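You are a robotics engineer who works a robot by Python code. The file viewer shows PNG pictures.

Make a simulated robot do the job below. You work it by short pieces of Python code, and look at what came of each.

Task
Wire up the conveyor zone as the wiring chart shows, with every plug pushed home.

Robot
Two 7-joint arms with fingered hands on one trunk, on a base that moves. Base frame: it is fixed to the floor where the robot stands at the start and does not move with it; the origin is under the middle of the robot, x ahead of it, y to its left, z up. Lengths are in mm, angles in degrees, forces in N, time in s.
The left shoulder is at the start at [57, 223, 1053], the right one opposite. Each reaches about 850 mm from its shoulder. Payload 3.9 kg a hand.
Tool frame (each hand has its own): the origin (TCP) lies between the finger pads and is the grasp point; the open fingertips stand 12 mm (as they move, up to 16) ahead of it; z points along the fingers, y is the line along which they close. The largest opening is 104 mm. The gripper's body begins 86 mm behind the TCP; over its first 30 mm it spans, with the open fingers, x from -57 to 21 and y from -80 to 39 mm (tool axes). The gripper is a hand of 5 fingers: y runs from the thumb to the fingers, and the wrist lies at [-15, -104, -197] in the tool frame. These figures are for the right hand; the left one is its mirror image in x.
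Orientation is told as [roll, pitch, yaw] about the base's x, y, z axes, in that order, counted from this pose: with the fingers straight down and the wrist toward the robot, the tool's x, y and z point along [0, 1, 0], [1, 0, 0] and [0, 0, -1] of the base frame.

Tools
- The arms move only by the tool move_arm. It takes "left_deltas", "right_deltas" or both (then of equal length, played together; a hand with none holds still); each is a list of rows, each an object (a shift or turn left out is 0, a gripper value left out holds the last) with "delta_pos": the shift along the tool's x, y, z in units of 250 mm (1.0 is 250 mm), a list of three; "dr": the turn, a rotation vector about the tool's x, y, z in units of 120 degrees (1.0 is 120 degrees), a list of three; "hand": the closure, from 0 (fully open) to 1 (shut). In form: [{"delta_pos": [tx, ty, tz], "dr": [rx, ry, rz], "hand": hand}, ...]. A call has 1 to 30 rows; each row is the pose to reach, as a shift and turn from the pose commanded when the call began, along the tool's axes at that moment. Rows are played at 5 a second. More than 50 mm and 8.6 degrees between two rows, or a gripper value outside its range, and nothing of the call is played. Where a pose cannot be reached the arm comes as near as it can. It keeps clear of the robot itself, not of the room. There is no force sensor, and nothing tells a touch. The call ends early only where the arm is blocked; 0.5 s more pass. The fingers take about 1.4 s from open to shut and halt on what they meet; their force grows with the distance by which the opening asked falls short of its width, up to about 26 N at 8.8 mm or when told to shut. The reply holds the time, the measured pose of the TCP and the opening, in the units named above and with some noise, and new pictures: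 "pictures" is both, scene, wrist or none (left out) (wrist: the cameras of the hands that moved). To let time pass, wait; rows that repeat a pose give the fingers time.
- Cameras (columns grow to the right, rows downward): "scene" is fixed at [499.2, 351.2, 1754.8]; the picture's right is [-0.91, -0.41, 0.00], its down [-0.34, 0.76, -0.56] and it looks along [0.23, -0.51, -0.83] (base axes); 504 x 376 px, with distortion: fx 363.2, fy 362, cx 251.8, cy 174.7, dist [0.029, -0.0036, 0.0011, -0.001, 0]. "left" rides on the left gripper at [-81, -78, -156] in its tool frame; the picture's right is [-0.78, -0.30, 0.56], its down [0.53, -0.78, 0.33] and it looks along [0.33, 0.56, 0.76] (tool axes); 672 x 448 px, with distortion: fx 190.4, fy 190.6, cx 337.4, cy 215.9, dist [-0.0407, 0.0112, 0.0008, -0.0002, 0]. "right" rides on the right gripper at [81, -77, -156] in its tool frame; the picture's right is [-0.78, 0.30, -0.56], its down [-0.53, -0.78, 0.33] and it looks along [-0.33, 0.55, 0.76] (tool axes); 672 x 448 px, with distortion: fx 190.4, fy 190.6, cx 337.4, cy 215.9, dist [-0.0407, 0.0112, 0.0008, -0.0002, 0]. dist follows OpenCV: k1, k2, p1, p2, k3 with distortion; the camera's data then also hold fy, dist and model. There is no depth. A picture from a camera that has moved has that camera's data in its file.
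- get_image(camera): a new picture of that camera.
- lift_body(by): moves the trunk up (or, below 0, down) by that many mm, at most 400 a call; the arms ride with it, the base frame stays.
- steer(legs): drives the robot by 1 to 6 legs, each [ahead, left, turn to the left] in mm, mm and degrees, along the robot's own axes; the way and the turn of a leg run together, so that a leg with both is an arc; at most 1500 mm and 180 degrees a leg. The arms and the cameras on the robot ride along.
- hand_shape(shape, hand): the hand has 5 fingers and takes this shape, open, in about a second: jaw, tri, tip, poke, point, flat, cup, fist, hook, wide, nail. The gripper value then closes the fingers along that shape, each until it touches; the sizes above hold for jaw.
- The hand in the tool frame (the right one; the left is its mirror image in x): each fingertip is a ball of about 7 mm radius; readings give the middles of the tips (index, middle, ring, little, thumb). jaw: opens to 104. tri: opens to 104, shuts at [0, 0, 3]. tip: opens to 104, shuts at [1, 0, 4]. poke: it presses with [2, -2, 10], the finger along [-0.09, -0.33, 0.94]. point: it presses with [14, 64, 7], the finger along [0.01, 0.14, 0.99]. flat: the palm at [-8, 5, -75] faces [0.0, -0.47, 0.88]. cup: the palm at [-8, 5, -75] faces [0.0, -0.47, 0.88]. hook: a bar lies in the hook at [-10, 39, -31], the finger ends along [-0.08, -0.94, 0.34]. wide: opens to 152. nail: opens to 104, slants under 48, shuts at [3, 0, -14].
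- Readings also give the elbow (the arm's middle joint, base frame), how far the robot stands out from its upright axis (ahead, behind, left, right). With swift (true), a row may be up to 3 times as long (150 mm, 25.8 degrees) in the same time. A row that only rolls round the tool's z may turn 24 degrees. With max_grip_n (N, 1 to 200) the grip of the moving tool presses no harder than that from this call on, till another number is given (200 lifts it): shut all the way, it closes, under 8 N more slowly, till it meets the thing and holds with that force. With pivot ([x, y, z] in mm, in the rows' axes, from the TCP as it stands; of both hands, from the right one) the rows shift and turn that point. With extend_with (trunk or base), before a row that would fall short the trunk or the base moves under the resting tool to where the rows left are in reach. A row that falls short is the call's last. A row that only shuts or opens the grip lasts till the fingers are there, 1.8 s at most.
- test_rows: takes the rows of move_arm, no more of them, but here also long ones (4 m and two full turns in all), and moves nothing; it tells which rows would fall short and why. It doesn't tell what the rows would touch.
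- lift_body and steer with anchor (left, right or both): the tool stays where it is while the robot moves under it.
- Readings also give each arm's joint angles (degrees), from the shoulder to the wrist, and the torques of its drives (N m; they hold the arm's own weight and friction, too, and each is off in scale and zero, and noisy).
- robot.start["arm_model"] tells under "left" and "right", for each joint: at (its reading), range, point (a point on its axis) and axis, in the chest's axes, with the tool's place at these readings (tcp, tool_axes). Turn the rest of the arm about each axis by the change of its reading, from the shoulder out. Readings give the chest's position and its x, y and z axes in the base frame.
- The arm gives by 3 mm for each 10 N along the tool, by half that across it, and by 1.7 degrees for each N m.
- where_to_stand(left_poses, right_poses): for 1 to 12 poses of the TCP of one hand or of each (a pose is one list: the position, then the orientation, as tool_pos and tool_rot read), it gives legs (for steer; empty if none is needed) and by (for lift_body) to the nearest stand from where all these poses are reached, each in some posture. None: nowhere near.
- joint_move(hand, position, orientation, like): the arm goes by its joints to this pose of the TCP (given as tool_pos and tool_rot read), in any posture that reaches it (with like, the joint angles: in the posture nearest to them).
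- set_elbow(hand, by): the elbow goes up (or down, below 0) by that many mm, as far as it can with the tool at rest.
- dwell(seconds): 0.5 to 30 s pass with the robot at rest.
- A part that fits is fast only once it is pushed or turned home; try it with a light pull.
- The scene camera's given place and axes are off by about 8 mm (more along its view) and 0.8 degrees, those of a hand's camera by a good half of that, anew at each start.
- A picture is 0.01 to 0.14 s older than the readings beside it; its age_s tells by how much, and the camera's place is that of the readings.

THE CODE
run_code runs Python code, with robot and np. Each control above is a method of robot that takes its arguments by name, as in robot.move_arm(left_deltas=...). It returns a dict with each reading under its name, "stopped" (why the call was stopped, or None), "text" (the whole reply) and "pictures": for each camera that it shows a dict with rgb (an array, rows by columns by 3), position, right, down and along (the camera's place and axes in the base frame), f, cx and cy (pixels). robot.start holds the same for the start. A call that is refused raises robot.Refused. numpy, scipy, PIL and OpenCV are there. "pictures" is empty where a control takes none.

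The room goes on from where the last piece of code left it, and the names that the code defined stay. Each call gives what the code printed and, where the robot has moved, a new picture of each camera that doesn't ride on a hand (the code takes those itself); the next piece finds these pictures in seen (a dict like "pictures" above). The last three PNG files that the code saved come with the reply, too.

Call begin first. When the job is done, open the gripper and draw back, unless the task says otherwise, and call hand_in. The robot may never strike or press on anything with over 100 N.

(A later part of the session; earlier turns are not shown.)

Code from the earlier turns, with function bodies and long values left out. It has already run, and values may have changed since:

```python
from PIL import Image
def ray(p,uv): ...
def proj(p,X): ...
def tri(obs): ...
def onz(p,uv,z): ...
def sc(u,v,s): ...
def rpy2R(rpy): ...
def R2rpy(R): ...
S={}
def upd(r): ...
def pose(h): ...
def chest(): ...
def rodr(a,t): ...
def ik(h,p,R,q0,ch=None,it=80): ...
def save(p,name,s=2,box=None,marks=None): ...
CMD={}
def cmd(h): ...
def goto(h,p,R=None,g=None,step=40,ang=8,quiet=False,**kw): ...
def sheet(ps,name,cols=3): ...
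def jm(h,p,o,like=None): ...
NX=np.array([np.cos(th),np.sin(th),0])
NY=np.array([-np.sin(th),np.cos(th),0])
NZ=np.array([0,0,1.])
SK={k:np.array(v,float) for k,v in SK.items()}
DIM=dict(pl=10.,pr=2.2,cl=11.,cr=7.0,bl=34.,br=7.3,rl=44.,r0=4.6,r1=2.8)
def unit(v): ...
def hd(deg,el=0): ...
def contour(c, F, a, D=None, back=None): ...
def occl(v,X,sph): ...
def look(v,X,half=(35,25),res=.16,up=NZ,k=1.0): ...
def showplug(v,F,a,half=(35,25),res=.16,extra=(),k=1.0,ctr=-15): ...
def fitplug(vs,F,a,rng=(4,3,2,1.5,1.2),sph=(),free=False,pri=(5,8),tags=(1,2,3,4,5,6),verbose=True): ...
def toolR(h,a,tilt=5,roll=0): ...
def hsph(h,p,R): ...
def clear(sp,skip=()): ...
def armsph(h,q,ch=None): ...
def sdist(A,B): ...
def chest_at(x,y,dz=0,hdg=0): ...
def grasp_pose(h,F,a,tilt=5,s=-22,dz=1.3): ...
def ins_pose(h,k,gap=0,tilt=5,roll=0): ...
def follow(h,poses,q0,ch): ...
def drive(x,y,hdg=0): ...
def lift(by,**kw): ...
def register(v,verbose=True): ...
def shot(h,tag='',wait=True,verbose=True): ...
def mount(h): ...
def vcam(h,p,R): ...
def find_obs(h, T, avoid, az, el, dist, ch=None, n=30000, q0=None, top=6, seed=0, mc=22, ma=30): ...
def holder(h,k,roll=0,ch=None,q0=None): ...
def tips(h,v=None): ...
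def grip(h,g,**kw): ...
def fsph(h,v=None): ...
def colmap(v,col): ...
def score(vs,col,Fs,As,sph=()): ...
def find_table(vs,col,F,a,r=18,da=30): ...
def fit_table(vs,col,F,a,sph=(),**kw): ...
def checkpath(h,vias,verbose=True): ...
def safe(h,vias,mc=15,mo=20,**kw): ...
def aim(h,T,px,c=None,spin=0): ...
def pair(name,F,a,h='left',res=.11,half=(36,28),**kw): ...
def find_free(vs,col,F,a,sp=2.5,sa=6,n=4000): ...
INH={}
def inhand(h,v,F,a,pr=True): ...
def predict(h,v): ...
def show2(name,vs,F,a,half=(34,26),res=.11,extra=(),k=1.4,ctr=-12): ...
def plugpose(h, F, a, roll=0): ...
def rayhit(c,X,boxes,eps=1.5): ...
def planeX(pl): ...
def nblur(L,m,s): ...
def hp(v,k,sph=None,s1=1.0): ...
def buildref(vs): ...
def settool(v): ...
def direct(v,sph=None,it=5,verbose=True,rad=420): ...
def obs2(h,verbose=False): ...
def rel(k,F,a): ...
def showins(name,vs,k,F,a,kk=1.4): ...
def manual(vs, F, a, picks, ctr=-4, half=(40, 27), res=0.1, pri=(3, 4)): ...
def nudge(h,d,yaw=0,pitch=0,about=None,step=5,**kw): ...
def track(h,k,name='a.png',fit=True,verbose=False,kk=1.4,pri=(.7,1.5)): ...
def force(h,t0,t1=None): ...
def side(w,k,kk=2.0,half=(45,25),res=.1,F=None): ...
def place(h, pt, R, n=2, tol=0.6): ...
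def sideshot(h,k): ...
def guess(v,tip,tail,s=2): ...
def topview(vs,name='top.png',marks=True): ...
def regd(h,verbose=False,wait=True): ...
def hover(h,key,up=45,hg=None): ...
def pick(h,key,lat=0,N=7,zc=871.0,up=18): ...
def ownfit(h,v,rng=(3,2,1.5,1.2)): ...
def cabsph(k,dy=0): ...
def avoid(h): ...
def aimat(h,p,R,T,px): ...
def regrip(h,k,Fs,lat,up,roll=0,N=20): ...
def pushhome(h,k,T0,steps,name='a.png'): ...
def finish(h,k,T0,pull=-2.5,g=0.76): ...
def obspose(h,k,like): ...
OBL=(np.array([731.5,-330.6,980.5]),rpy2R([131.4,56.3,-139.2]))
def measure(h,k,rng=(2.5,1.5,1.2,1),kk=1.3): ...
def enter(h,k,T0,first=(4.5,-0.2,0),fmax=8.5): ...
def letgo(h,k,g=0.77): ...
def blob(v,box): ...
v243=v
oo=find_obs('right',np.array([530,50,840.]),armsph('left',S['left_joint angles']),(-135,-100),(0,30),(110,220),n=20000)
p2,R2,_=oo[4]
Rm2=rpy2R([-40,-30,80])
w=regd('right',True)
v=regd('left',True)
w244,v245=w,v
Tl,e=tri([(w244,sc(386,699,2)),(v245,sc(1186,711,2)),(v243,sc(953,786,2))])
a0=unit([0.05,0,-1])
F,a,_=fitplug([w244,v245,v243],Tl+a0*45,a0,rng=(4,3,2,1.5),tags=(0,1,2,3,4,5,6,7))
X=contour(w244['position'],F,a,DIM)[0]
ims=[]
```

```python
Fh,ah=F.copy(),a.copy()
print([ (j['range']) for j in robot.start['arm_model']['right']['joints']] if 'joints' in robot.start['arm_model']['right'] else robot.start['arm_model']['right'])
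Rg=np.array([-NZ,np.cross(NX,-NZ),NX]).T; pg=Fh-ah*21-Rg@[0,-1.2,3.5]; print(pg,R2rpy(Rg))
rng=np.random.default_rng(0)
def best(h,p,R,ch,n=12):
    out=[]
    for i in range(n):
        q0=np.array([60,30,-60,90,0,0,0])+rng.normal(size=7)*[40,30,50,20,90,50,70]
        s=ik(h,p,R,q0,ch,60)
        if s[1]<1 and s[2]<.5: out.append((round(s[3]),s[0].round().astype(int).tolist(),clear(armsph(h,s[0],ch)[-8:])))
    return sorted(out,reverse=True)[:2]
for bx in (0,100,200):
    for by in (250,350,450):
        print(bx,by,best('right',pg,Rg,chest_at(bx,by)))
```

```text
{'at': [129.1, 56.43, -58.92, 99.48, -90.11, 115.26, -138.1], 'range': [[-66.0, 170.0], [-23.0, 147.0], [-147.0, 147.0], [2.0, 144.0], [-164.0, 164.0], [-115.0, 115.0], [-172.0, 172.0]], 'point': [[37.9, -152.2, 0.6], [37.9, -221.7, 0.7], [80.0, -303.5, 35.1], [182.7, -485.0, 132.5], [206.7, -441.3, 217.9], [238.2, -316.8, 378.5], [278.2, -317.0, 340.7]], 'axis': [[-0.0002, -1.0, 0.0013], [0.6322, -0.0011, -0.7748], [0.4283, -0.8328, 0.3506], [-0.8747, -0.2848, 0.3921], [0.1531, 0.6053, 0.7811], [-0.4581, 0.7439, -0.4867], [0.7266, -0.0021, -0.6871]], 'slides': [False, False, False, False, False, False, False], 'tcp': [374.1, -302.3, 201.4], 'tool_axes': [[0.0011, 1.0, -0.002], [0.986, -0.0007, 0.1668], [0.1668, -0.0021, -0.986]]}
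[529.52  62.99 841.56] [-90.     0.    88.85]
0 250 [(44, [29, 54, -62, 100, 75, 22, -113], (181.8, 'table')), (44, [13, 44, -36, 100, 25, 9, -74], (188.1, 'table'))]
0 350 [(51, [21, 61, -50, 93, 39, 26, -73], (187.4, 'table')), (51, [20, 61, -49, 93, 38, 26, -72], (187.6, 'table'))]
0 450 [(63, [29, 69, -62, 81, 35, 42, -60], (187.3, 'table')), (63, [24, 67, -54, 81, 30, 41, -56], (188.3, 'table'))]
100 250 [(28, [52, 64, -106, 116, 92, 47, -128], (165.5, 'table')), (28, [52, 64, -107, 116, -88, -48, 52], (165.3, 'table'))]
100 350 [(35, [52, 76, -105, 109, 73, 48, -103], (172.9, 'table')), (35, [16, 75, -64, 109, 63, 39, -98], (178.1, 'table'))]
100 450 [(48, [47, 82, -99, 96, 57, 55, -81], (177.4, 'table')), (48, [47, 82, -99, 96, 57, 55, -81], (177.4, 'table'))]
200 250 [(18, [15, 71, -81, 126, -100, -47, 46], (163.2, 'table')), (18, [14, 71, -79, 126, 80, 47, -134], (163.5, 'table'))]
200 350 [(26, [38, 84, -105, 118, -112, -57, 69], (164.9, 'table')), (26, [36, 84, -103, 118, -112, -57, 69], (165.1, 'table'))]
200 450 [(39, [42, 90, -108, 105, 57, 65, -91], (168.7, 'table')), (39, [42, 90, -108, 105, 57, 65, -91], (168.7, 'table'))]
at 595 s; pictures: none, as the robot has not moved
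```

```python
def Rhd(h,hdg,pitch=0): return toolR(h,hd(hdg,pitch),0,0)
Rin=toolR('right',NX,0,0)
def carry(pg):
    return [(pg+[-60,0,90],Rg),(pg,Rg),(pg+[-3,0,60],Rg),(np.array([600,70,930]),rodr(NY,np.radians(45))@Rg),(np.array([660,100,925]),Rhd('right',150)),(np.array([740,150,925]),Rhd('right',75)),(np.array([830,160,915]),Rin),(SK['drive']-NX*22+[0,0,5],Rin)]
for bx,by in ((270,450),(270,420),(240,450)):
    ch=chest_at(bx,by); print(bx,by)
    for o in follow('right',carry(pg),[42, 90, -108, 105, 57, 65, -91],ch): print('  ',o)
    po,Ro=obspose('left','drive',OBL)
    for q0 in ([60,30,-60,90,0,0,0],[60,30,-60,90,-90,-50,60],[60,30,-60,90,90,50,-60]):
        s=ik('left',po,Ro,q0,ch); print('  obs',s[0].round(),round(s[1]),round(s[3]),'elb',s[4][3].round(),'wr',s[4][5].round(),clear(armsph('left',s[0],ch)))
for nm,uv in (('blue corner',(640,105)),('blue corner2',(470,30))):
    print(nm,ray(w244,sc(*uv,2)))
```

```text
270 450
   ([21, 111, -106, 122, 49, 80, -98], 21, 0)
   ([20, 93, -99, 108, 56, 75, -98], 35, 0)
   ([19, 104, -95, 118, 55, 73, -95], 26, 0)
   ([6, 125, -51, 125, 39, 32, -21], 19, 0)
   ([-25, 134, -12, 108, 11, 33, 75], 12, 0)
   ([-43, 129, 26, 119, 57, -48, 94], 17, 0)
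   ([-66, 147, 52, 75, 87, -91, 135], 0, 65)
   ([-66, 147, 51, 50, 91, -88, 122], 0, 183)
  obs [ 68.  -1. -77.  61. -45.  43. -53.] 0 22 elb [ 588.  652. 1016.] wr [ 758.  401. 1001.] (24.3, 'chart2')
  obs [  95.   -7. -126.   61. -142.  -41.   83.] 0 16 elb [ 613.  625. 1147.] wr [ 758.  401. 1001.] (24.3, 'chart2')
  obs [ 79.  -0. -97.  61. -12.  37. -70.] 0 23 elb [ 607.  655. 1070.] wr [ 758.  401. 1001.] (24.3, 'chart2')
270 420
   ([18, 109, -105, 127, 51, 78, -104], 16, 0)
   ([18, 92, -97, 113, 57, 72, -103], 31, 0)
   ([17, 103, -94, 123, 57, 70, -101], 21, 0)
   ([5, 124, -48, 130, 45, 27, -26], 14, 0)
   ([-26, 137, -10, 111, 14, 29, 74], 10, 0)
   ([-47, 132, 33, 120, 57, -52, 97], 15, 0)
   ([-66, 147, 55, 75, 88, -93, 138], 0, 87)
   ([-66, 147, 53, 51, 91, -90, 125], 0, 198)
  obs [ 67.   4. -76.  66. -46.  44. -52.] 0 27 elb [ 586.  651. 1010.] wr [ 758.  401. 1001.] (24.3, 'chart2')
  obs [  96.   -2. -127.   66. -141.  -42.   81.] 0 20 elb [ 617.  622. 1154.] wr [ 758.  401. 1001.] (24.3, 'chart2')
  obs [ 80.   5. -97.  66. -12.  37. -70.] 0 28 elb [ 608.  655. 1072.] wr [ 758.  401. 1001.] (24.3, 'chart2')
240 450
   ([25, 111, -103, 122, 51, 75, -94], 21, 0)
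   ([24, 92, -97, 107, 57, 70, -95], 36, 0)
   ([23, 103, -93, 117, 56, 68, -92], 27, 0)
   ([3, 121, -43, 121, 34, 29, -13], 22, 0)
   ([-30, 134, -6, 102, 8, 35, 79], 13, 0)
   ([-46, 133, 28, 113, 60, -45, 92], 14, 0)
   ([-66, 147, 52, 66, 88, -90, 131], 0, 101)
   ([-66, 147, 51, 37, 94, -87, 116], 0, 250)
  obs [ 70.  -5. -76.  50. -40.  49. -59.] 0 18 elb [ 560.  630. 1028.] wr [ 758.  401. 1001.] (24.3, 'chart2')
  obs [  93.  -10. -128.   50. -145.  -48.   88.] 0 13 elb [ 580.  607. 1135.] wr [ 758.  401. 1001.] (24.3, 'chart2')
  obs [ 79.  -4. -95.  50. -13.  45. -70.] 0 19 elb [ 574.  633. 1068.] wr [ 758.  401. 1001.] (24.3, 'chart2')
blue corner (array([470.57, -39.34, 883.65]), array([-0.67,  0.72,  0.17]))
blue corner2 (array([470.57, -39.34, 883.65]), array([-0.67,  0.73, -0.13]))
at 595 s; pictures: none, as the robot has not moved
```

```python
ch=chest_at(275,450)
pe=SK['drive']-NX*22+[0,0,5]
sols=[]
for i in range(30):
    q0=np.array([60,30,-60,90,0,0,0])+rng.normal(size=7)*[40,30,50,20,90,50,70]
    s=ik('right',pe,Rin,q0,ch,80)
    if s[1]<1 and s[2]<.5 and all(np.abs(s[0]-x).max()>25 for x in sols): sols.append(s[0]); print(s[0].round(),round(s[3]),s[4][3].round())
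for q in sols[:4]:
    print(q.round())
    for o in follow('right',carry(pg)[::-1],q,ch): print('  ',o)
```

```text
[  94.   12. -107.   33. -110.   96.  -68.] 19 [ 619.  181. 1151.]
[  80.   10.  -55.   33.   19. -106.  101.] 9 [ 614.  190. 1091.]
[  85.  -19.   76.   33. -112.  -83.   79.] 4 [ 609.  318. 1115.]
[  73.   -5.    5.   33.  -44. -102.   83.] 13 [ 609.  257. 1061.]
[ 76. -12.  34.  33. -73. -95.  79.] 11 [ 608.  291. 1074.]
[  88.   13.  -86.   33.   51. -101.  109.] 14 [ 617.  178. 1127.]
[ 75.  -9.  21.  33. 119.  98. -99.] 14 [ 608.  276. 1066.]
[  94.   12. -107.   33. -110.   96.  -68.]
   ([95, 12, -109, 33, -107, 95, -68], 20, 0)
   ([104, 29, -117, 75, -101, 98, -45], 17, 0)
   ([102, 67, -106, 120, -128, 69, -103], 23, 0)
   ([69, 84, -69, 106, -68, 60, -172], 0, 36)
   ([170, 134, -139, 122, -85, 85, -172], 0, 60)
   ([154, 147, -117, 144, -85, 67, -172], 0, 158)
   ([142, 147, -129, 139, -84, 52, -172], 0, 169)
   ([170, 147, -93, 144, -77, 97, -172], 0, 153)
[  80.   10.  -55.   33.   19. -106.  101.]
   ([85, 12, -76, 33, 40, -103, 107], 12, 0)
   ([96, 32, -102, 75, 68, -106, 132], 8, 0)
   ([99, 68, -103, 120, 52, -70, 76], 23, 0)
   ([87, 86, -89, 109, 114, -57, -47], 35, 0)
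   ([91, 114, -104, 126, 131, -37, -122], 18, 0)
   ([131, 147, -134, 120, 136, -62, -172], 0, 37)
   ([136, 147, -139, 111, 131, -65, -172], 0, 41)
   ([121, 147, -126, 125, 141, -67, -172], 0, 55)
[  85.  -19.   76.   33. -112.  -83.   79.]
   ([81, -17, 58, 33, -96, -88, 78], 6, 0)
   ([56, -20, 22, 75, -71, -104, 60], 3, 0)
   ([32, 2, 13, 120, -6, -112, -2], 3, 0)
   ([15, 68, -1, 109, 97, -79, -40], 35, 0)
   ([-26, 44, 47, 126, 99, -76, -101], 18, 0)
   ([-23, 1, 63, 118, 114, -90, -165], 7, 0)
   ([-16, -4, 65, 108, 107, -98, -172], 0, 1)
   ([-26, -2, 74, 122, 121, -97, -160], 11, 0)
[  73.   -5.    5.   33.  -44. -102.   83.]
   ([73, -5, 7, 33, -46, -102, 83], 13, 0)
   ([54, -15, 14, 75, -63, -110, 62], 5, 0)
   ([32, 2, 13, 120, -6, -112, -2], 3, 0)
   ([15, 68, -1, 109, 97, -79, -40], 35, 0)
   ([-26, 44, 47, 126, 99, -76, -101], 18, 0)
   ([-23, 1, 63, 118, 114, -90, -165], 7, 0)
   ([-16, -4, 65, 108, 107, -98, -172], 0, 1)
   ([-26, -2, 74, 122, 121, -97, -160], 11, 0)
at 595 s; pictures: none, as the robot has not moved
```

```python
nn=unit(NX-NZ)
def carry2(sg):
    return [(pg+[-50,0,90],Rg),(pg+[-40,0,0],Rg),(pg,Rg),(pg+[-3,0,62],Rg),(np.array([590,80,935]),rodr(nn,sg*np.radians(20))@Rg),(np.array([680,110,940]),rodr(nn,sg*np.radians(75))@Rg),(np.array([760,140,935]),rodr(nn,sg*np.radians(135))@Rg),(np.array([840,160,918]),Rin),(pe,Rin)]
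for bx,by in ((275,450),(275,410)):
  ch=chest_at(bx,by)
  for sg in (1,-1):
    print(bx,by,sg,(rodr(nn,sg*np.pi/2)@Rg).T.round(2).tolist())
    for (p_,R_),o in zip(carry2(sg),follow('right',carry2(sg),[20,93,-99,108,-124,-75,82],ch)): print('  ',o,clear(armsph('right',o[0],ch)))
```

```text
275 450 1 [[0.51, 0.7, -0.5], [0.71, -0.01, 0.71], [0.49, -0.72, -0.5]]
   ([10, 110, -98, 122, -128, -83, 80], 21, 0) (73.8, 'table')
   ([8, 94, -96, 109, -125, -82, 78], 33, 0) (36.7, 'table')
   ([10, 93, -90, 108, -124, -76, 82], 35, 0) (-5.9, 'table')
   ([10, 104, -89, 118, -124, -76, 83], 25, 0) (27.4, 'table')
   ([16, 101, -84, 129, -103, -72, 81], 15, 0) (49.3, 'table')
   ([21, 65, -62, 136, -53, -92, 59], 8, 0) (-1.8, 'table')
   ([27, -2, -12, 110, -62, -98, 37], 16, 0) (7.0, 'table')
   ([56, -15, 16, 72, -64, -108, 63], 6, 0) (34.5, 'chart2')
   ([74, -9, 19, 33, -59, -99, 81], 14, 0) (-7.9, 'chart2')
275 450 -1 [[0.49, -0.72, -0.5], [-0.71, 0.01, -0.71], [0.51, 0.7, -0.5]]
   ([10, 110, -98, 122, -128, -83, 80], 21, 0) (73.8, 'table')
   ([8, 94, -96, 109, -125, -82, 78], 33, 0) (36.7, 'table')
   ([10, 93, -90, 108, -124, -76, 82], 35, 0) (-5.9, 'table')
   ([10, 104, -89, 118, -124, -76, 83], 25, 0) (27.4, 'table')
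   ([9, 111, -68, 118, -135, -59, 95], 26, 0) (50.5, 'table')
   ([-33, 140, -22, 102, -152, -57, 101], 6, 0) (48.7, 'table')
   ([-45, 147, -13, 87, -164, -55, 107], 0, 66) (18.4, 'table')
   ([-56, 147, -18, 84, -164, -47, 115], 0, 232) (-25.9, 'table')
   ([-62, 147, -20, 73, -164, -51, 116], 0, 319) (-26.0, 'table')
275 410 1 [[0.51, 0.7, -0.5], [0.71, -0.01, 0.71], [0.49, -0.72, -0.5]]
   ([8, 108, -97, 129, -127, -79, 73], 15, 0) (75.4, 'table')
   ([6, 92, -94, 115, -124, -77, 71], 29, 0) (36.6, 'table')
   ([9, 91, -89, 114, -122, -72, 75], 29, 0) (-6.3, 'table')
   ([8, 102, -88, 125, -122, -72, 76], 19, 0) (28.1, 'table')
   ([14, 97, -82, 134, -100, -70, 72], 10, 0) (48.3, 'table')
   ([16, 54, -56, 136, -58, -91, 48], 8, 0) (-1.8, 'table')
   ([27, -7, -16, 108, -67, -99, 38], 15, 0) (9.2, 'table')
   ([56, -18, 13, 70, -64, -111, 67], 4, 0) (32.3, 'chart2')
   ([75, -11, 16, 31, -57, -101, 85], 11, 0) (-0.3, 'chart2')
275 410 -1 [[0.49, -0.72, -0.5], [-0.71, 0.01, -0.71], [0.51, 0.7, -0.5]]
   ([8, 108, -97, 129, -127, -79, 73], 15, 0) (75.4, 'table')
   ([6, 92, -94, 115, -124, -77, 71], 29, 0) (36.6, 'table')
   ([9, 91, -89, 114, -122, -72, 75], 29, 0) (-6.3, 'table')
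   ([8, 102, -88, 125, -122, -72, 76], 19, 0) (28.1, 'table')
   ([10, 110, -68, 125, -132, -52, 90], 19, 0) (47.9, 'table')
   ([-32, 141, -17, 108, -152, -50, 104], 5, 0) (50.0, 'table')
   ([-44, 147, -9, 88, -164, -54, 112], 0, 66) (31.1, 'table')
   ([-55, 147, -15, 83, -164, -50, 118], 0, 225) (-12.3, 'table')
   ([-62, 147, -17, 72, -164, -53, 119], 0, 317) (-26.0, 'table')
at 595 s; pictures: none, as the robot has not moved
```

```python
Rgl=np.array([NZ,np.cross(NX,NZ),NX]).T; pgl=Fh-ah*21-Rgl@[0,-1.2,3.5]; Rinl=toolR('left',NX,0,0)
for bx,by in ((285,-135),(285,-250),(200,-200),(120,-200),(150,-300),(60,-140)):
    print(bx,by,best('left',pgl,Rgl,chest_at(bx,by),14))
def carry3(sg=-1):
    return [(pgl+[-50,0,90],Rgl),(pgl+[-40,0,0],Rgl),(pgl,Rgl),(pgl+[-3,0,62],Rgl),(np.array([600,70,940]),rodr(nn,sg*np.radians(20))@Rgl),(np.array([690,90,965]),rodr(nn,sg*np.radians(75))@Rgl),(np.array([760,130,950]),rodr(nn,sg*np.radians(135))@Rgl),(np.array([840,160,918]),Rinl),(pe,Rinl)]
for bx,by in ((285,-140),(285,-200)):
    ch=chest_at(bx,by); print(bx,by)
    for (p_,R_),o in zip(carry3(),follow('left',carry3(),[20,93,-99,108,-124,-75,82],ch)): print('  ',o,clear(armsph('left',o[0],ch)))
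```

```text
285 -135 [(14, [26, 74, -109, 130, 72, 61, -138], (146.5, 'table')), (14, [24, 75, -107, 130, -108, -61, 42], (146.8, 'table'))]
285 -250 [(24, [27, 89, -109, 120, -122, -68, 68], (152.9, 'table')), (24, [27, 89, -109, 120, -122, -68, 68], (152.9, 'table'))]
200 -200 [(23, [42, 81, -109, 121, -109, -55, 64], (159.1, 'table')), (23, [40, 81, -107, 121, 70, 54, -116], (159.3, 'table'))]
120 -200 [(31, [50, 75, -105, 113, -105, -47, 70], (166.1, 'table')), (31, [49, 75, -105, 113, -105, -47, 70], (166.2, 'table'))]
150 -300 [(39, [49, 85, -107, 105, 58, 56, -90], (168.9, 'table')), (39, [48, 85, -107, 105, 58, 56, -90], (168.9, 'table'))]
60 -140 [(35, [57, 63, -106, 109, 89, 43, -119], (165.6, 'table')), (35, [49, 64, -96, 109, -94, -39, 61], (167.7, 'table'))]
285 -140
   ([3, 89, -96, 144, -117, -61, 37], 0, 19) (65.2, 'table')
   ([3, 76, -92, 130, -116, -62, 42], 14, 0) (33.3, 'table')
   ([6, 76, -87, 129, -112, -56, 45], 14, 0) (-4.2, 'table')
   ([5, 84, -85, 141, -109, -55, 41], 2, 0) (27.3, 'table')
   ([11, 76, -76, 144, -88, -61, 39], 0, 1) (51.7, 'table')
   ([10, 32, -49, 137, -66, -83, 27], 6, 0) (19.0, 'table')
   ([27, -8, -17, 112, -68, -99, 34], 14, 0) (4.9, 'table')
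   ([54, -15, 15, 76, -64, -108, 59], 6, 0) (45.0, 'table')
   ([70, -10, 18, 43, -59, -100, 75], 13, 0) (-0.3, 'drive')
285 -200
   ([4, 100, -96, 141, -124, -68, 53], 2, 0) (74.1, 'table')
   ([3, 84, -92, 125, -121, -68, 55], 18, 0) (33.4, 'table')
   ([7, 84, -88, 125, -118, -62, 58], 19, 0) (-5.7, 'table')
   ([6, 95, -86, 136, -117, -62, 57], 7, 0) (29.7, 'table')
   ([12, 89, -79, 141, -95, -64, 57], 3, 0) (48.3, 'table')
   ([14, 50, -51, 140, -57, -88, 40], 4, 0) (21.3, 'table')
   ([26, -2, -10, 115, -61, -97, 31], 18, 0) (3.6, 'table')
   ([55, -11, 20, 76, -62, -104, 54], 10, 0) (42.3, 'table')
   ([70, -5, 22, 43, -60, -96, 70], 17, 0) (2.3, 'drive')
at 595 s; pictures: none, as the robot has not moved
```

```python
def carry4(sg=-1):
    return [(np.array([620,150,1030]),Rgl),(pgl+[-50,20,110],Rgl),(pgl+[-40,0,0],Rgl),(pgl,Rgl),(pgl+[-3,0,62],Rgl),(np.array([600,70,935]),rodr(nn,sg*np.radians(20))@Rgl),(np.array([680,80,970]),rodr(nn,sg*np.radians(70))@Rgl),(np.array([720,80,970]),rodr(nn,sg*np.radians(130))@Rgl),(np.array([755,55,930]),Rinl)]
for bx,by in ((200,-250),(170,-250)):
    ch=chest_at(bx,by); print(bx,by)
    for (p_,R_),o in zip(carry4(),follow('left',carry4(),[20,93,-99,108,-124,-75,82],ch)): print('  ',o,clear(armsph('left',o[0],ch)))
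safe('right',[(p2+[20,-40,40],R2),([680,-200,1080],Rm2),([690,-467,1120],rpy2R([0,-12,0]))])
```

```text
200 -250
   ([25, 110, -59, 117, -124, -46, 116], 26, 0) (89.4, 'table')
   ([19, 110, -88, 133, -121, -62, 81], 10, 0) (90.0, 'table')
   ([16, 88, -88, 118, -120, -61, 72], 25, 0) (31.4, 'table')
   ([19, 86, -84, 116, -118, -56, 76], 28, 0) (-7.8, 'table')
   ([19, 96, -81, 126, -116, -53, 77], 17, 0) (23.5, 'table')
   ([25, 89, -75, 128, -91, -53, 72], 16, 0) (44.4, 'table')
   ([31, 61, -58, 129, -45, -79, 51], 14, 0) (18.3, 'table')
   ([33, 5, -16, 108, -54, -98, 34], 16, 0) (50.8, 'table')
   ([56, -15, 16, 77, -65, -108, 57], 6, 0) (65.7, 'table')
170 -250
   ([21, 105, -51, 113, -127, -42, 120], 30, 0) (87.3, 'table')
   ([18, 107, -80, 132, -118, -58, 83], 12, 0) (93.6, 'table')
   ([15, 87, -82, 117, -119, -57, 75], 27, 0) (35.3, 'table')
   ([18, 84, -78, 114, -119, -51, 80], 30, 0) (-3.2, 'table')
   ([20, 94, -76, 124, -115, -49, 80], 20, 0) (29.2, 'table')
   ([25, 85, -69, 124, -89, -48, 73], 19, 0) (45.0, 'table')
   ([31, 57, -54, 124, -44, -75, 49], 20, 0) (17.4, 'table')
   ([38, 7, -17, 101, -51, -98, 38], 17, 0) (64.0, 'table')
   ([60, -13, 16, 66, -62, -107, 63], 8, 0) (54.4, 'table')
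path n 21 env (40.2, 'table') other 200 margin 10 ikerr 0.0 q [ 98.  66. -67. 121.  66. -84.  53.] | every row is in reach
right [692.1, -469.3, 1121.8] [0.0, -11.9, 0.0] q [100.  65. -68. 121.  67. -84.  54.] [394.0, -717.5, 1170.4]
at 600 s; pictures: scene
```

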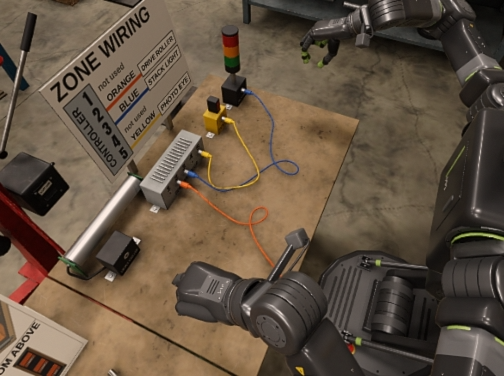

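```python
drive(185,-250)
s=ik('left',np.array([680,170,1110.]),Rgl,[25,110,-59,117,-124,-46,116],None,60); print(s[0].round(),s[1:4])
jm('left',[680,170,1110],Rgl,like=s[0])
```

```text
base [178.8, -249.2, 0.1] [625.6, 171.1, 1149.8] [658.8, -515.2, 1119.8]
[   4.  114.  -28.  106. -124.  -45.  134.] (np.float64(5.209785393794664e-13), np.float64(3.672268360945213e-14), np.float64(32.6739023210543))
jm left [665.9, 196.8, 1086.6] [88.9, -1.2, -88.8] q [  44  102  -58  105 -148  -36  149] elb [174.7, 295.5, 1199.1]
at 607 s; pictures: scene
```

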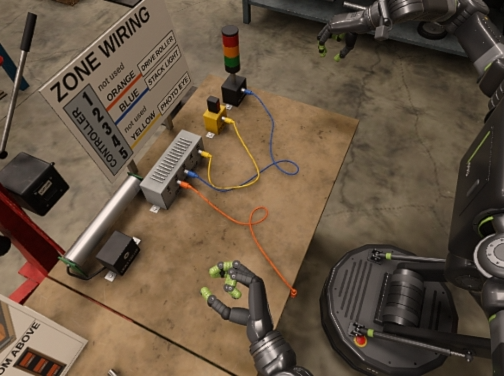

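```python
print(S['text'][:600] if 'text' in S else '')
r=upd(robot.dwell(seconds=0.5)); print(r['text'][:1500])
```

```text
clock: 607.5
left_tool_pos: [682.6, 168.7, 1110.7]
left_tool_rot: [90.0, -0.1, -91.1]
left_width: 23.9
left_shape: tri
left_fingertips: [[-8.2, 19.3, 3.6], [8.4, 17.5, 4.2], [25.2, -6.8, -55.4], [36.0, -8.1, -61.9], [0.0, -19.0, 3.3]]
left_joint angles: [2.0, 114.5, -27.0, 105.5, -122.5, -45.3, 132.1]
left_joint torques: [14.24, 11.51, 6.41, -3.59, 1.0, -1.08, -0.26]
left_elbow: [220.9, 277.5, 1276.4]
right_tool_pos: [660.4, -516.0, 1120.2]
right_tool_rot: [-0.1, -11.7, 0.0]
right_width: 24.2
right_shape: tri
right_fingertips: [[8.4, 18.9, 3.7], [-8.5, 20.4, 3.4], [-25.1, -7.1, -55.2], [-36.6, -8.3, -60.7], [0.8, -19.5, 3.0]]
right_joint angles: [98.1, 65.1, -66.8, 121.2, 65.9, -84.4, 53.7]
right_joint torques: [11.45, -0.11, 6.46, -1.55, -0.64, 0.67, -0.08]
right_elbow: [361.2, -760.0, 1170.6]
trunk travel left (down, up): [-269.0, 123.0]
robot x, y, heading: [178.9, -249.1, 0.1]
stands out: [531.0, 384.0, 593.0, 586.0]
chest position: [166.4, -250.3, 1153.6]
chest axes: [[0.9984, 0.0035, -0.057], [-0.0035, 1.0, 0.0008], [0.057, -0.0006, 0.9984]]
at 607 s; pictures: scene
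```

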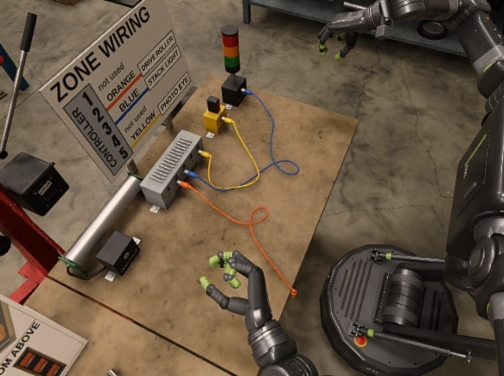

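```python
CMD['left']=(np.array([680,170,1110.]),Rgl)
safe('left',[([580,130,990],Rgl),(pgl+[-45,15,80],Rgl),(pgl+[-45,0,0],Rgl)],g=0.72)
v=shot('left'); save(v,'a.png',2,marks=proj(v,contour(v['position'],Fh,ah,DIM)[0]))
print(v['vp'],pose('left')[0])
```

```text
path n 12 env (39.2, 'table') other 540 margin 16 ikerr 0.0 q [   4.   87.  -74.  117. -120.  -59.   75.] | every row is in reach
left [484.9, 60.4, 841.1] [90.1, -0.1, -91.2] q [   2.   87.  -72.  117. -120.  -60.   74.] [209.8, 302.4, 1118.5]
reg 246 left n 6 inl 4 near 0 corr [-0.04  0.1   0.07 -0.17  0.02 -0.01] sd [1. 1. 1.] tcp diff [-0.24  1.3   2.21]
[484.36  62.   843.41] [484.6  60.7 841.2]
at 611 s; pictures: scene, a.png
```

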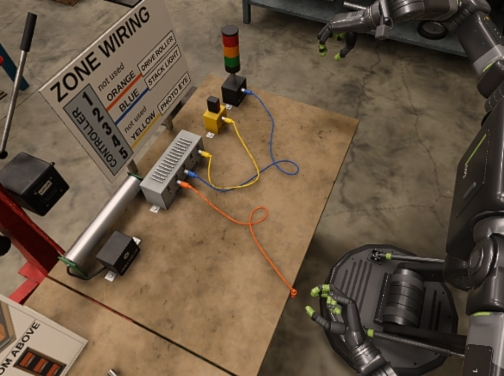

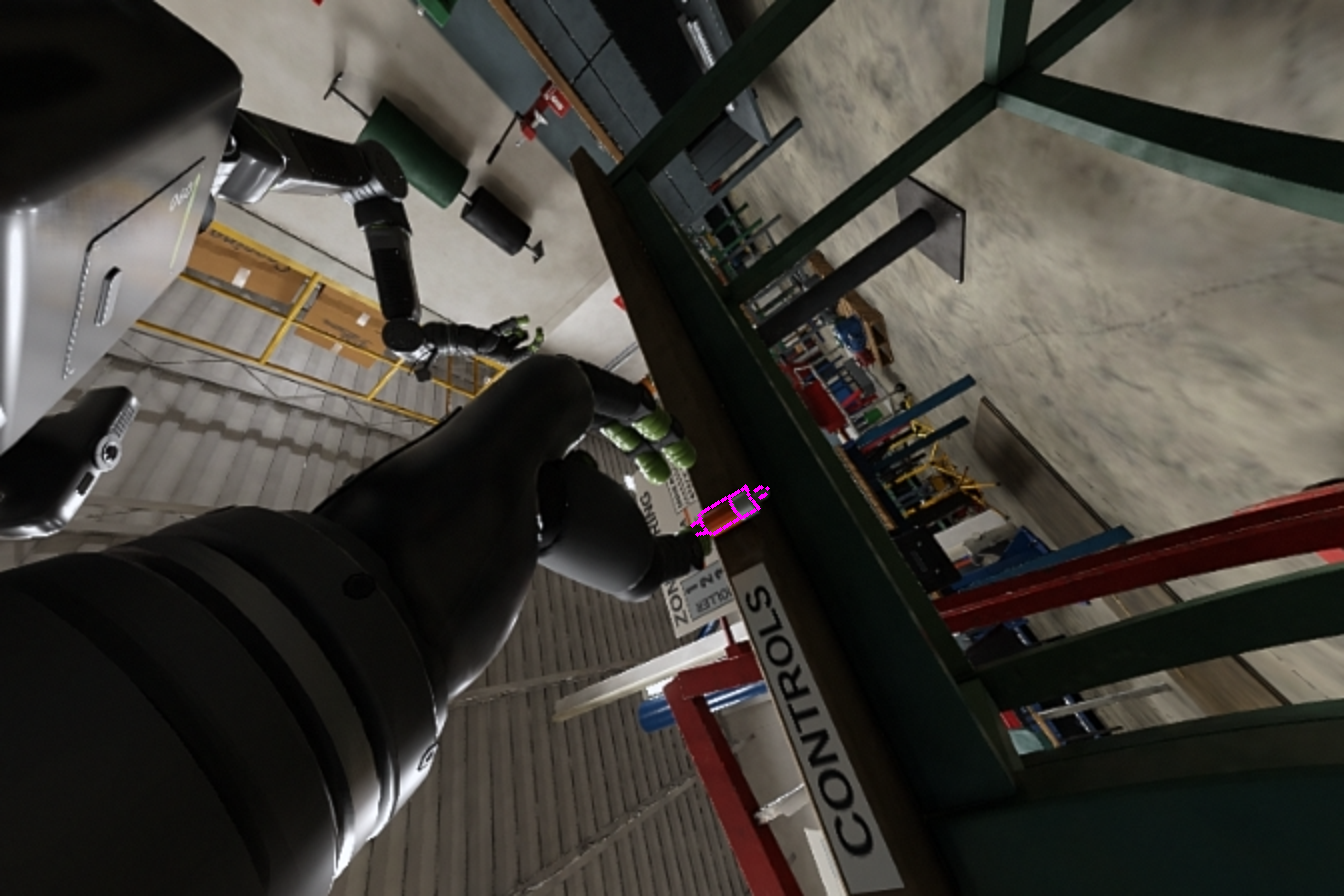

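```python
Image.fromarray(showplug(v,Fh,ah,(50,36),.125,extra=tips('left',v),k=2)).save('a.png')
qs=follow('left',carry4()[2:],S['left_joint angles'],chest())
av=np.vstack([armsph('left',o[0]) for o in qs[:4]])
oo=find_obs('right',np.array([533,61,842.]),av,(-112,-92),(5,35),(130,260),n=20000,ma=40)
```

```text
0 score 62 az,el,d [-106.   23.  156.] px [34. 28.] p [670. -25. 950.] [-58. -43.  84.] q [ 66.   2. -97.  93. -39. -54.  63.] m 25 (45.8, 'table') 41
1 score 65 az,el,d [-106.   20.  143.] px [ 43. 296.] p [472. -16. 710.] [ 33.  43. -48.] q [  60.   -8. -109.   89. -148.   67.    3.] m 15 (27.3, 'table') 50
2 score 68 az,el,d [-109.   26.  156.] px [ 30. 114.] p [670. -21. 934.] [-41. -50.  73.] q [ 63.   3. -94.  91. -39. -50.  74.] m 26 (42.5, 'table') 46
3 score 68 az,el,d [-95.  35. 153.] px [ 27. 246.] p [684.  38. 920.] [-10. -55.  65.] q [ 53.  -3. -74.  74. -44. -13.  84.] m 20 (28.5, 'table') 40
4 score 70 az,el,d [-108.   11.  149.] px [ 59. 114.] p [501. -21. 689.] [47. 24. -4.] q [ 39.   3. -87.  85.  13. -49. 122.] m 26 (22.9, 'table') 67
5 score 76 az,el,d [-98.  29. 151.] px [ 66. 244.] p [449. -33. 739.] [ 20.  48. -46.] q [ 40.  -3. -80.  94.  33. -83. 146.] m 20 (36.7, 'table') 45
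at 611 s; pictures: a.png
```

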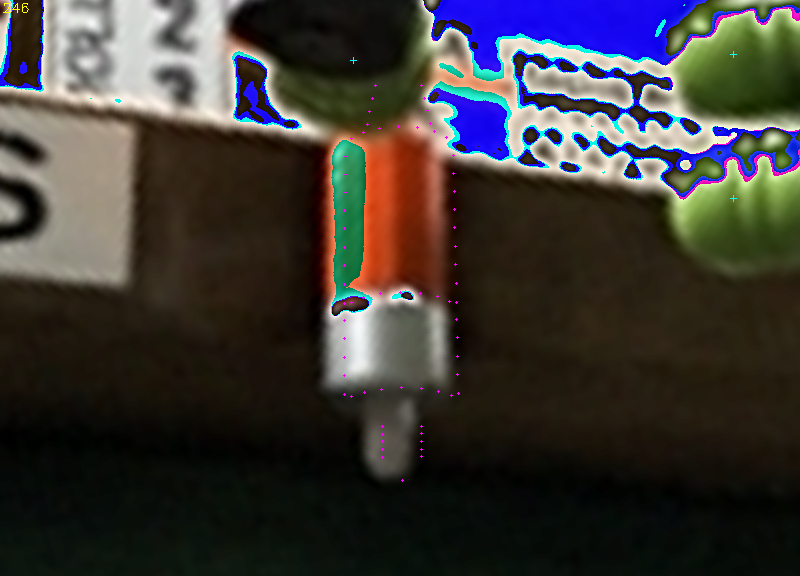

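```python
p3,R3,_=oo[0]
safe('right',[([690,-250,1060],rpy2R([-30,-35,45])),(p3+[0,-40,40],R3),(p3,R3)])
goto('left',pgl+[-16,1,0],Rgl,step=15)
v,w=obs2('left',True)
F,a,_=fitplug([v,w],Fh,ah,rng=(3,2,1.5),sph=fsph('left',v),tags=(0,1,2,3,4,5,6,7),pri=(3,3))
print('plug mid in tool',v['vR'].T@(F-a*21-v['vp']),'vp',v['vp'],'cmd',cmd('left')[0])
sheet([showplug(x,F,a,(40,36),.1,extra=tips('left',v),k=1.3) for x in (v,w)],'a.png',2)
```

```text
path n 14 env (45.8, 'table') other 78 margin 14 ikerr 0.0 q [ 68.   2. -98.  93. -38. -55.  64.] | every row is in reach
right [669.5, -24.2, 948.3] [-58.3, -42.8, 84.1] q [  71.    2. -101.   94.  -37.  -57.   67.] [506.5, -465.1, 1023.1]
left [513.3  61.6 841.2] [90.0, -0.1, -91.1] err [-0.17  0.01 -0.36] 0.11 w 30.8 q [   4   86  -69  116 -120  -55   78] elb [ 212.  298. 1110.]
direct 247 left [] corr [0. 0. 0. 0. 0. 0.] last [ 0. -0. -0.] sd [1.2 1.2 1.2] tcp diff [0.51 0.28 1.15]
direct 248 right [('table', 10154, 0.54)] corr [ 0.16 -0.45 -0.1  -0.03 -0.08 -0.03] last [-0.    0.01  0.01] sd [0.23 0.18 0.15] tcp diff [ 0.49 -0.66  0.41]
F [532.92  61.03 820.76] ang [-126.66  -87.59] n [48, 25] res 0.21 
plug mid in tool [-0.7  -0.24 20.04] vp [513.41  61.88 842.45] cmd [513.47  61.59 841.56]
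at 615 s; pictures: scene, a.png
```

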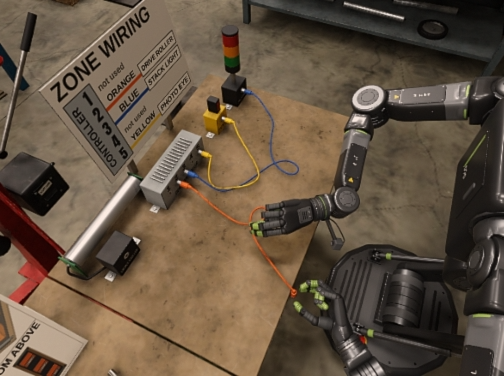

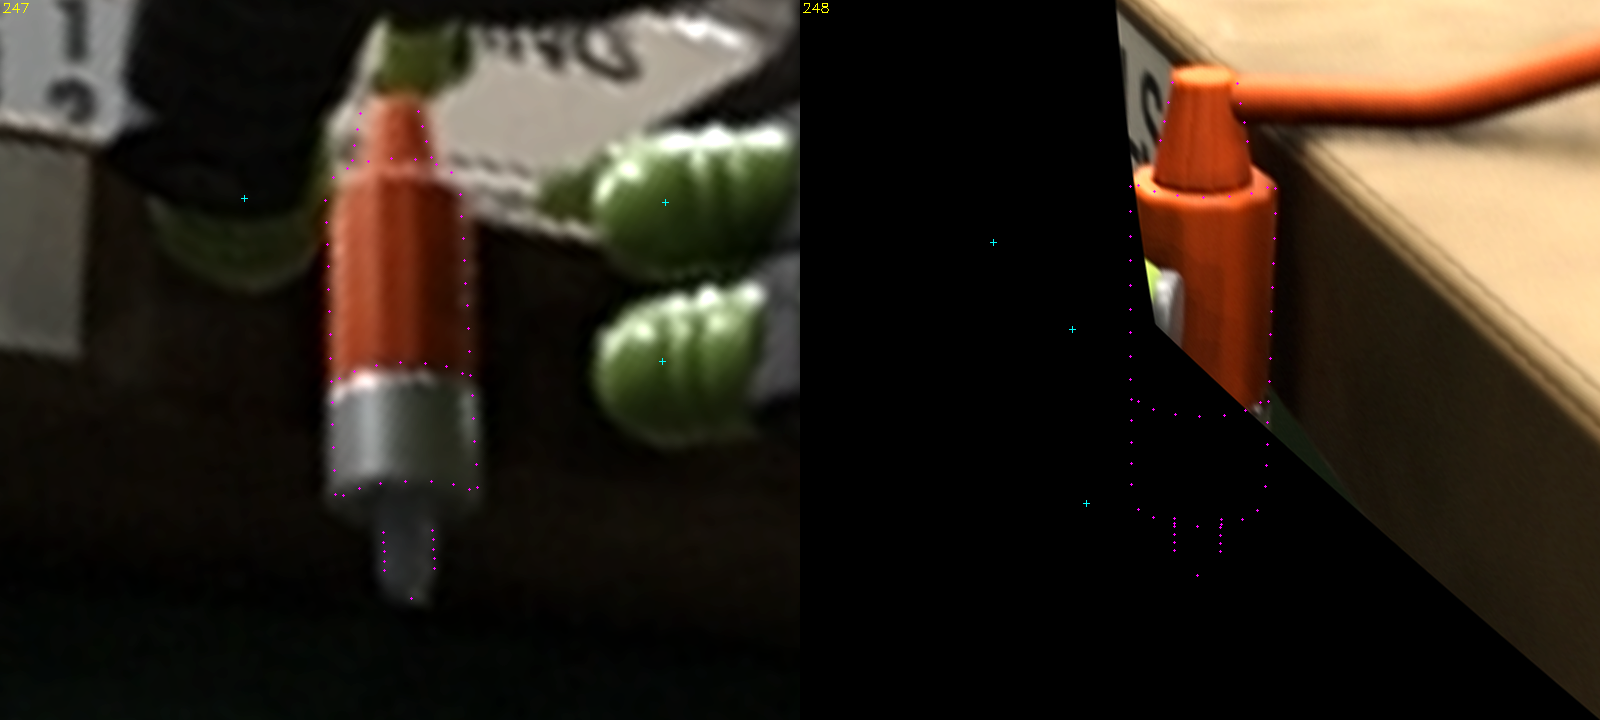

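```python
pa,Ra_=aim('right',np.array([530,61,842.]),(70,75)); safe('right',[(pa,Ra_)],mo=15)
h='left'
p,R=cmd(h); goto(h,p+R@[1.2,0.7,11],R,step=6,g=0.76); T0=np.array(S[h+'_joint torques'])
goto(h,p+R@[1.2,0.7,16.5],R,step=3); print(force(h,T0))
v,w=obs2('left',True)
F,a,_=fitplug([v,w],F,a,rng=(2,1.5),sph=fsph('left',v),tags=(0,1,2,3,4,5,6,7),pri=(1.5,3))
print('plug mid in tool',v['vR'].T@(F-a*23-v['vp']),'vp',v['vp'],'cmd',cmd('left')[0])
sheet([showplug(x,F,a,(40,36),.1,extra=tips('left',v),k=1.3) for x in (v,w)],'a.png',2)
```

```text
path n 1 env (46.0, 'table') other 79 margin 25 ikerr 0.0 q [  70.    2. -100.   91.  -39.  -49.   71.] | every row is in reach
right [666.1, -8.2, 942.9] [-54.9, -43.7, 87.7] q [  71.    2. -101.   91.  -39.  -49.   72.] [509.1, -463.0, 1025.4]
left [525.   61.6 842.9] [90.0, -0.1, -91.1] err [0.55 0.93 0.14] 0.11 w 24.1 q [   6   85  -68  115 -120  -53   79] elb [ 212.  297. 1109.]
left [527.3  60.5 843.1] [90.0, -0.2, -91.1] err [-2.65 -0.06  0.34] 0.21 w 23.7 q [   6   85  -68  115 -120  -53   79] elb [ 210.  298. 1102.]
[ 7.06 -0.41 -0.63]
direct 249 left [] corr [0. 0. 0. 0. 0. 0.] last [-0.  0.  0.] sd [1.2 1.2 1.2] tcp diff [1.15 0.13 0.81]
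direct 250 right [('table', 8600, 0.59)] corr [-0.6  -0.1  -0.29 -0.17 -0.03 -0.03] last [-0.    0.    0.01] sd [0.24 0.2  0.17] tcp diff [-1.12 -0.56  1.05]
F [532.56  62.13 819.8 ] ang [-162.19  -88.38] n [47, 9] res 0.13 
plug mid in tool [-0.92 -1.69  4.59] vp [528.55  60.73 843.71] cmd [529.95  60.56 842.76]
at 618 s; pictures: scene, a.png
```

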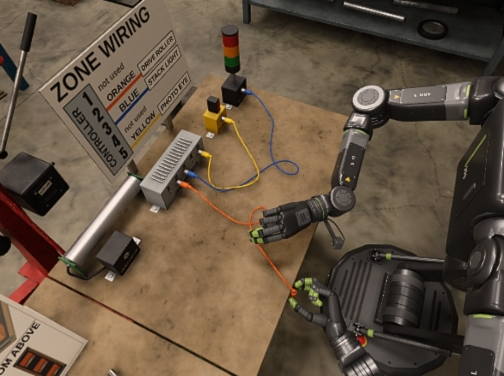

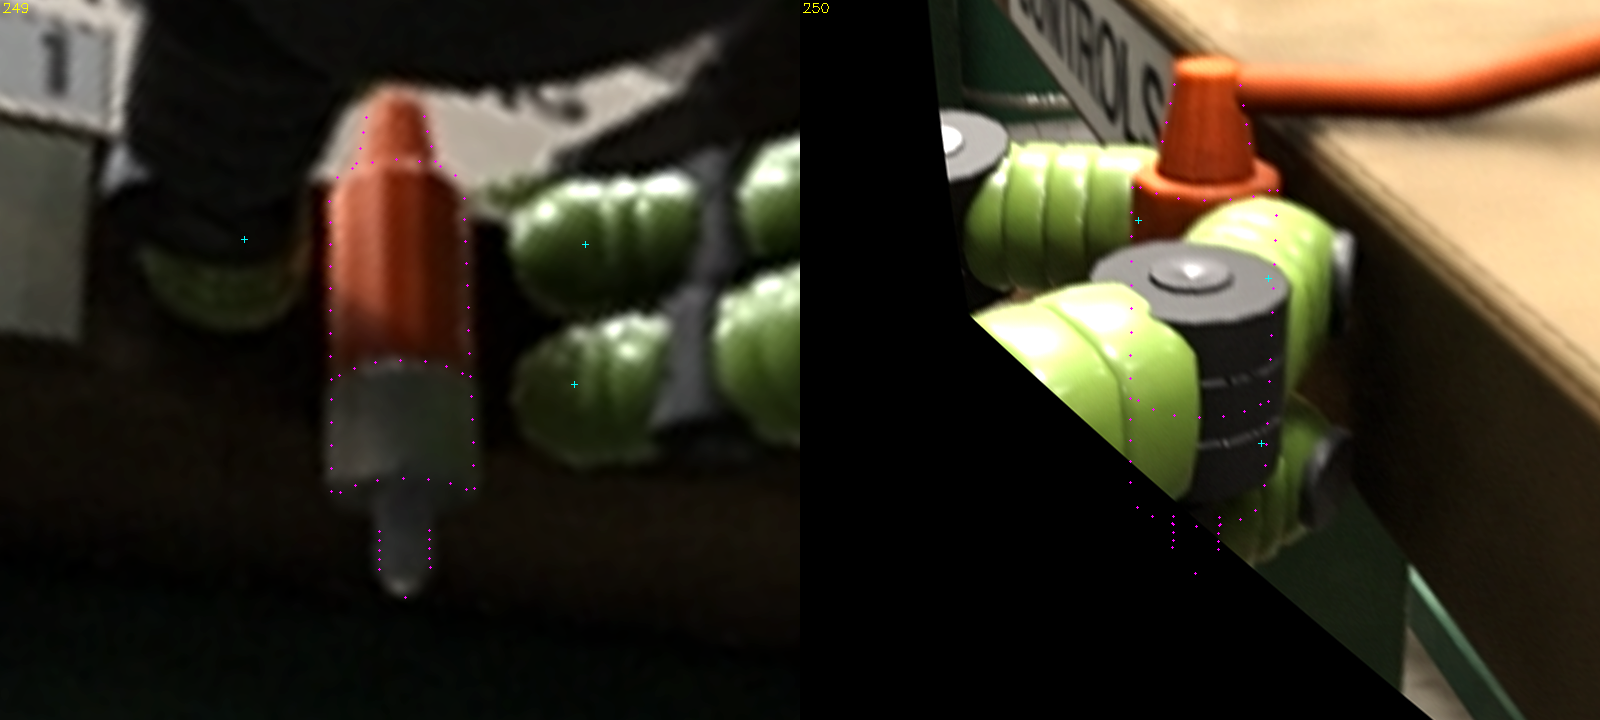

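```python
p,R=cmd(h); goto(h,p+R@[0,0,-1.2],R,step=3); print(force(h,T0))
grip(h,1.0,max_grip_n=10)
p,R=cmd(h); goto(h,p+[-4,0,0],R,step=3)
goto(h,p+[-5,0,20],R,step=8)
v,w=obs2('left',True)
INH[h]=(np.array([-23.,-1.5,4.8]),np.array([-1.,0,0])); F,a=predict(h,v)
F,a,_=fitplug([v,w],F,a,rng=(2.5,2,1.5),sph=fsph('left',v),tags=(0,1,2,3,4,5,6,7),pri=(2,4)); inhand(h,v,F,a)
sheet([showplug(x,F,a,(40,36),.1,extra=tips('left',v),k=1.3) for x in (v,w)],'a.png',2)
```

```text
left [527.5  60.8 843.1] [90.1, -0.1, -91.0] err [-1.25  0.21  0.34] 0.21 w 26.3 q [   6   85  -68  115 -120  -53   79] elb [ 215.  296. 1106.]
[2.6  0.52 0.08]
width 9.2 [[-8.9, 10.8, 5.1], [8.5, 12.3, 4.0], [-0.8, -14.8, 3.1]]
left [525.1  60.7 843.2] [90.0, -0.1, -91.1] err [0.35 0.11 0.44] 0.11 w 8.6 q [   6   85  -68  115 -120  -53   79] elb [ 215.  302. 1109.]
left [523.8  61.3 864.3] [89.9, -0.1, -91.1] err [0.05 0.71 1.54] 0.15 w 9.8 q [   6   89  -68  119 -118  -53   78] elb [ 212.  300. 1126.]
direct 251 left [('table', 385, -0.01)] corr [-0.16  0.25  0.12 -0.01 -0.02  0.01] last [ 0.12  0.03 -0.13] sd [0.7  0.48 0.53] tcp diff [0.44 0.73 0.37]
direct 252 right [('table', 5963, 0.63)] corr [ 0.33  0.5   0.11 -0.12  0.01 -0.02] last [ 0.01  0.   -0.01] sd [0.28 0.22 0.2 ] tcp diff [-1.42  0.26  1.  ]
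F [527.86  65.   841.48] ang [136.1  -85.91] n [30, 12] res 0.14 
in hand F [-23.28  -3.45   3.78] a [-1.   -0.05 -0.05] mid [-3.33 -2.47  4.81] | world [527.86  65.   841.48] [136.1  -85.91]
at 622 s; pictures: scene, a.png
```

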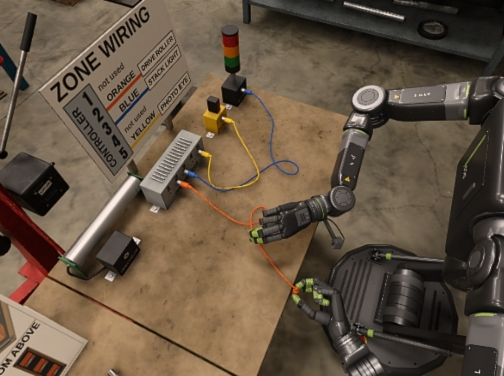

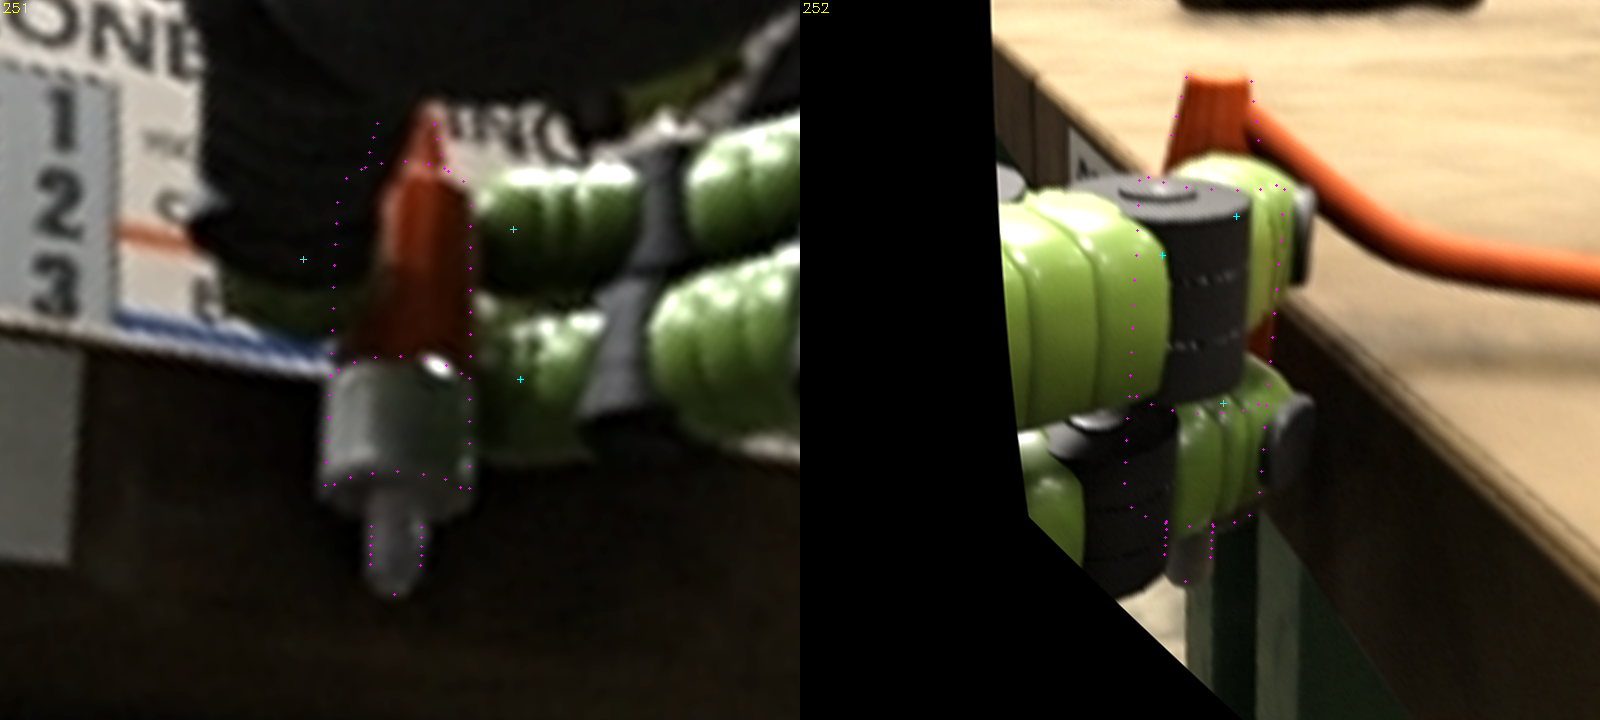

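```python
p,R=cmd(h); goto(h,np.r_[p[:2],912],R,step=20)
safe('right',[(p3+[0,-40,40],R3),([690,-250,1060],rpy2R([-30,-35,45])),([660,-480,1110],rpy2R([0,-12,0]))])
C4=carry4()
safe(h,[(np.array([590,70,935]),C4[5][1]),(np.array([660,85,972]),C4[6][1])],mc=10)
v=shot(h,verbose=False); F,a=ownfit(h,v); print(S['left_width'])
save(v,'a.png',2);
```

```text
left [523.   63.1 912.8] [89.9, -0.1, -91.0] err [-0.75  2.51  0.8 ] 0.21 w 9.8 q [   6   97  -66  126 -114  -53   78] elb [ 211.  301. 1174.]
path n 13 env (58.7, 'table') other 86 margin 15 ikerr 0.0 q [ 95.  60. -65. 122.  62. -87.  58.] | every row is in reach
right [659.9, -478.5, 1108.3] [-0.1, -12.4, 0.2] q [ 94.  60. -66. 123.  61. -87.  59.] [387.5, -743.1, 1168.2]
path n 10 env (25.0, 'table') other 402 margin 14 ikerr 0.0 q [ 22.  59. -49. 129. -46. -75.  49.] | every row is in reach
left [662.2, 83.0, 973.7] [63.8, -41.6, -28.2] q [ 24.  60. -51. 130. -46. -76.  50.] [277.6, 250.3, 991.1]
F [667.06  72.43 953.42] ang [-69.03 -39.27] n [32] res 0.22 
in hand F [-23.31  -4.62   4.28] a [-1.    0.02 -0.07] mid [-3.37 -5.02  5.67] | world [667.06  72.43 953.42] [-69.03 -39.27]
9.3
at 630 s; pictures: scene, a.png
```

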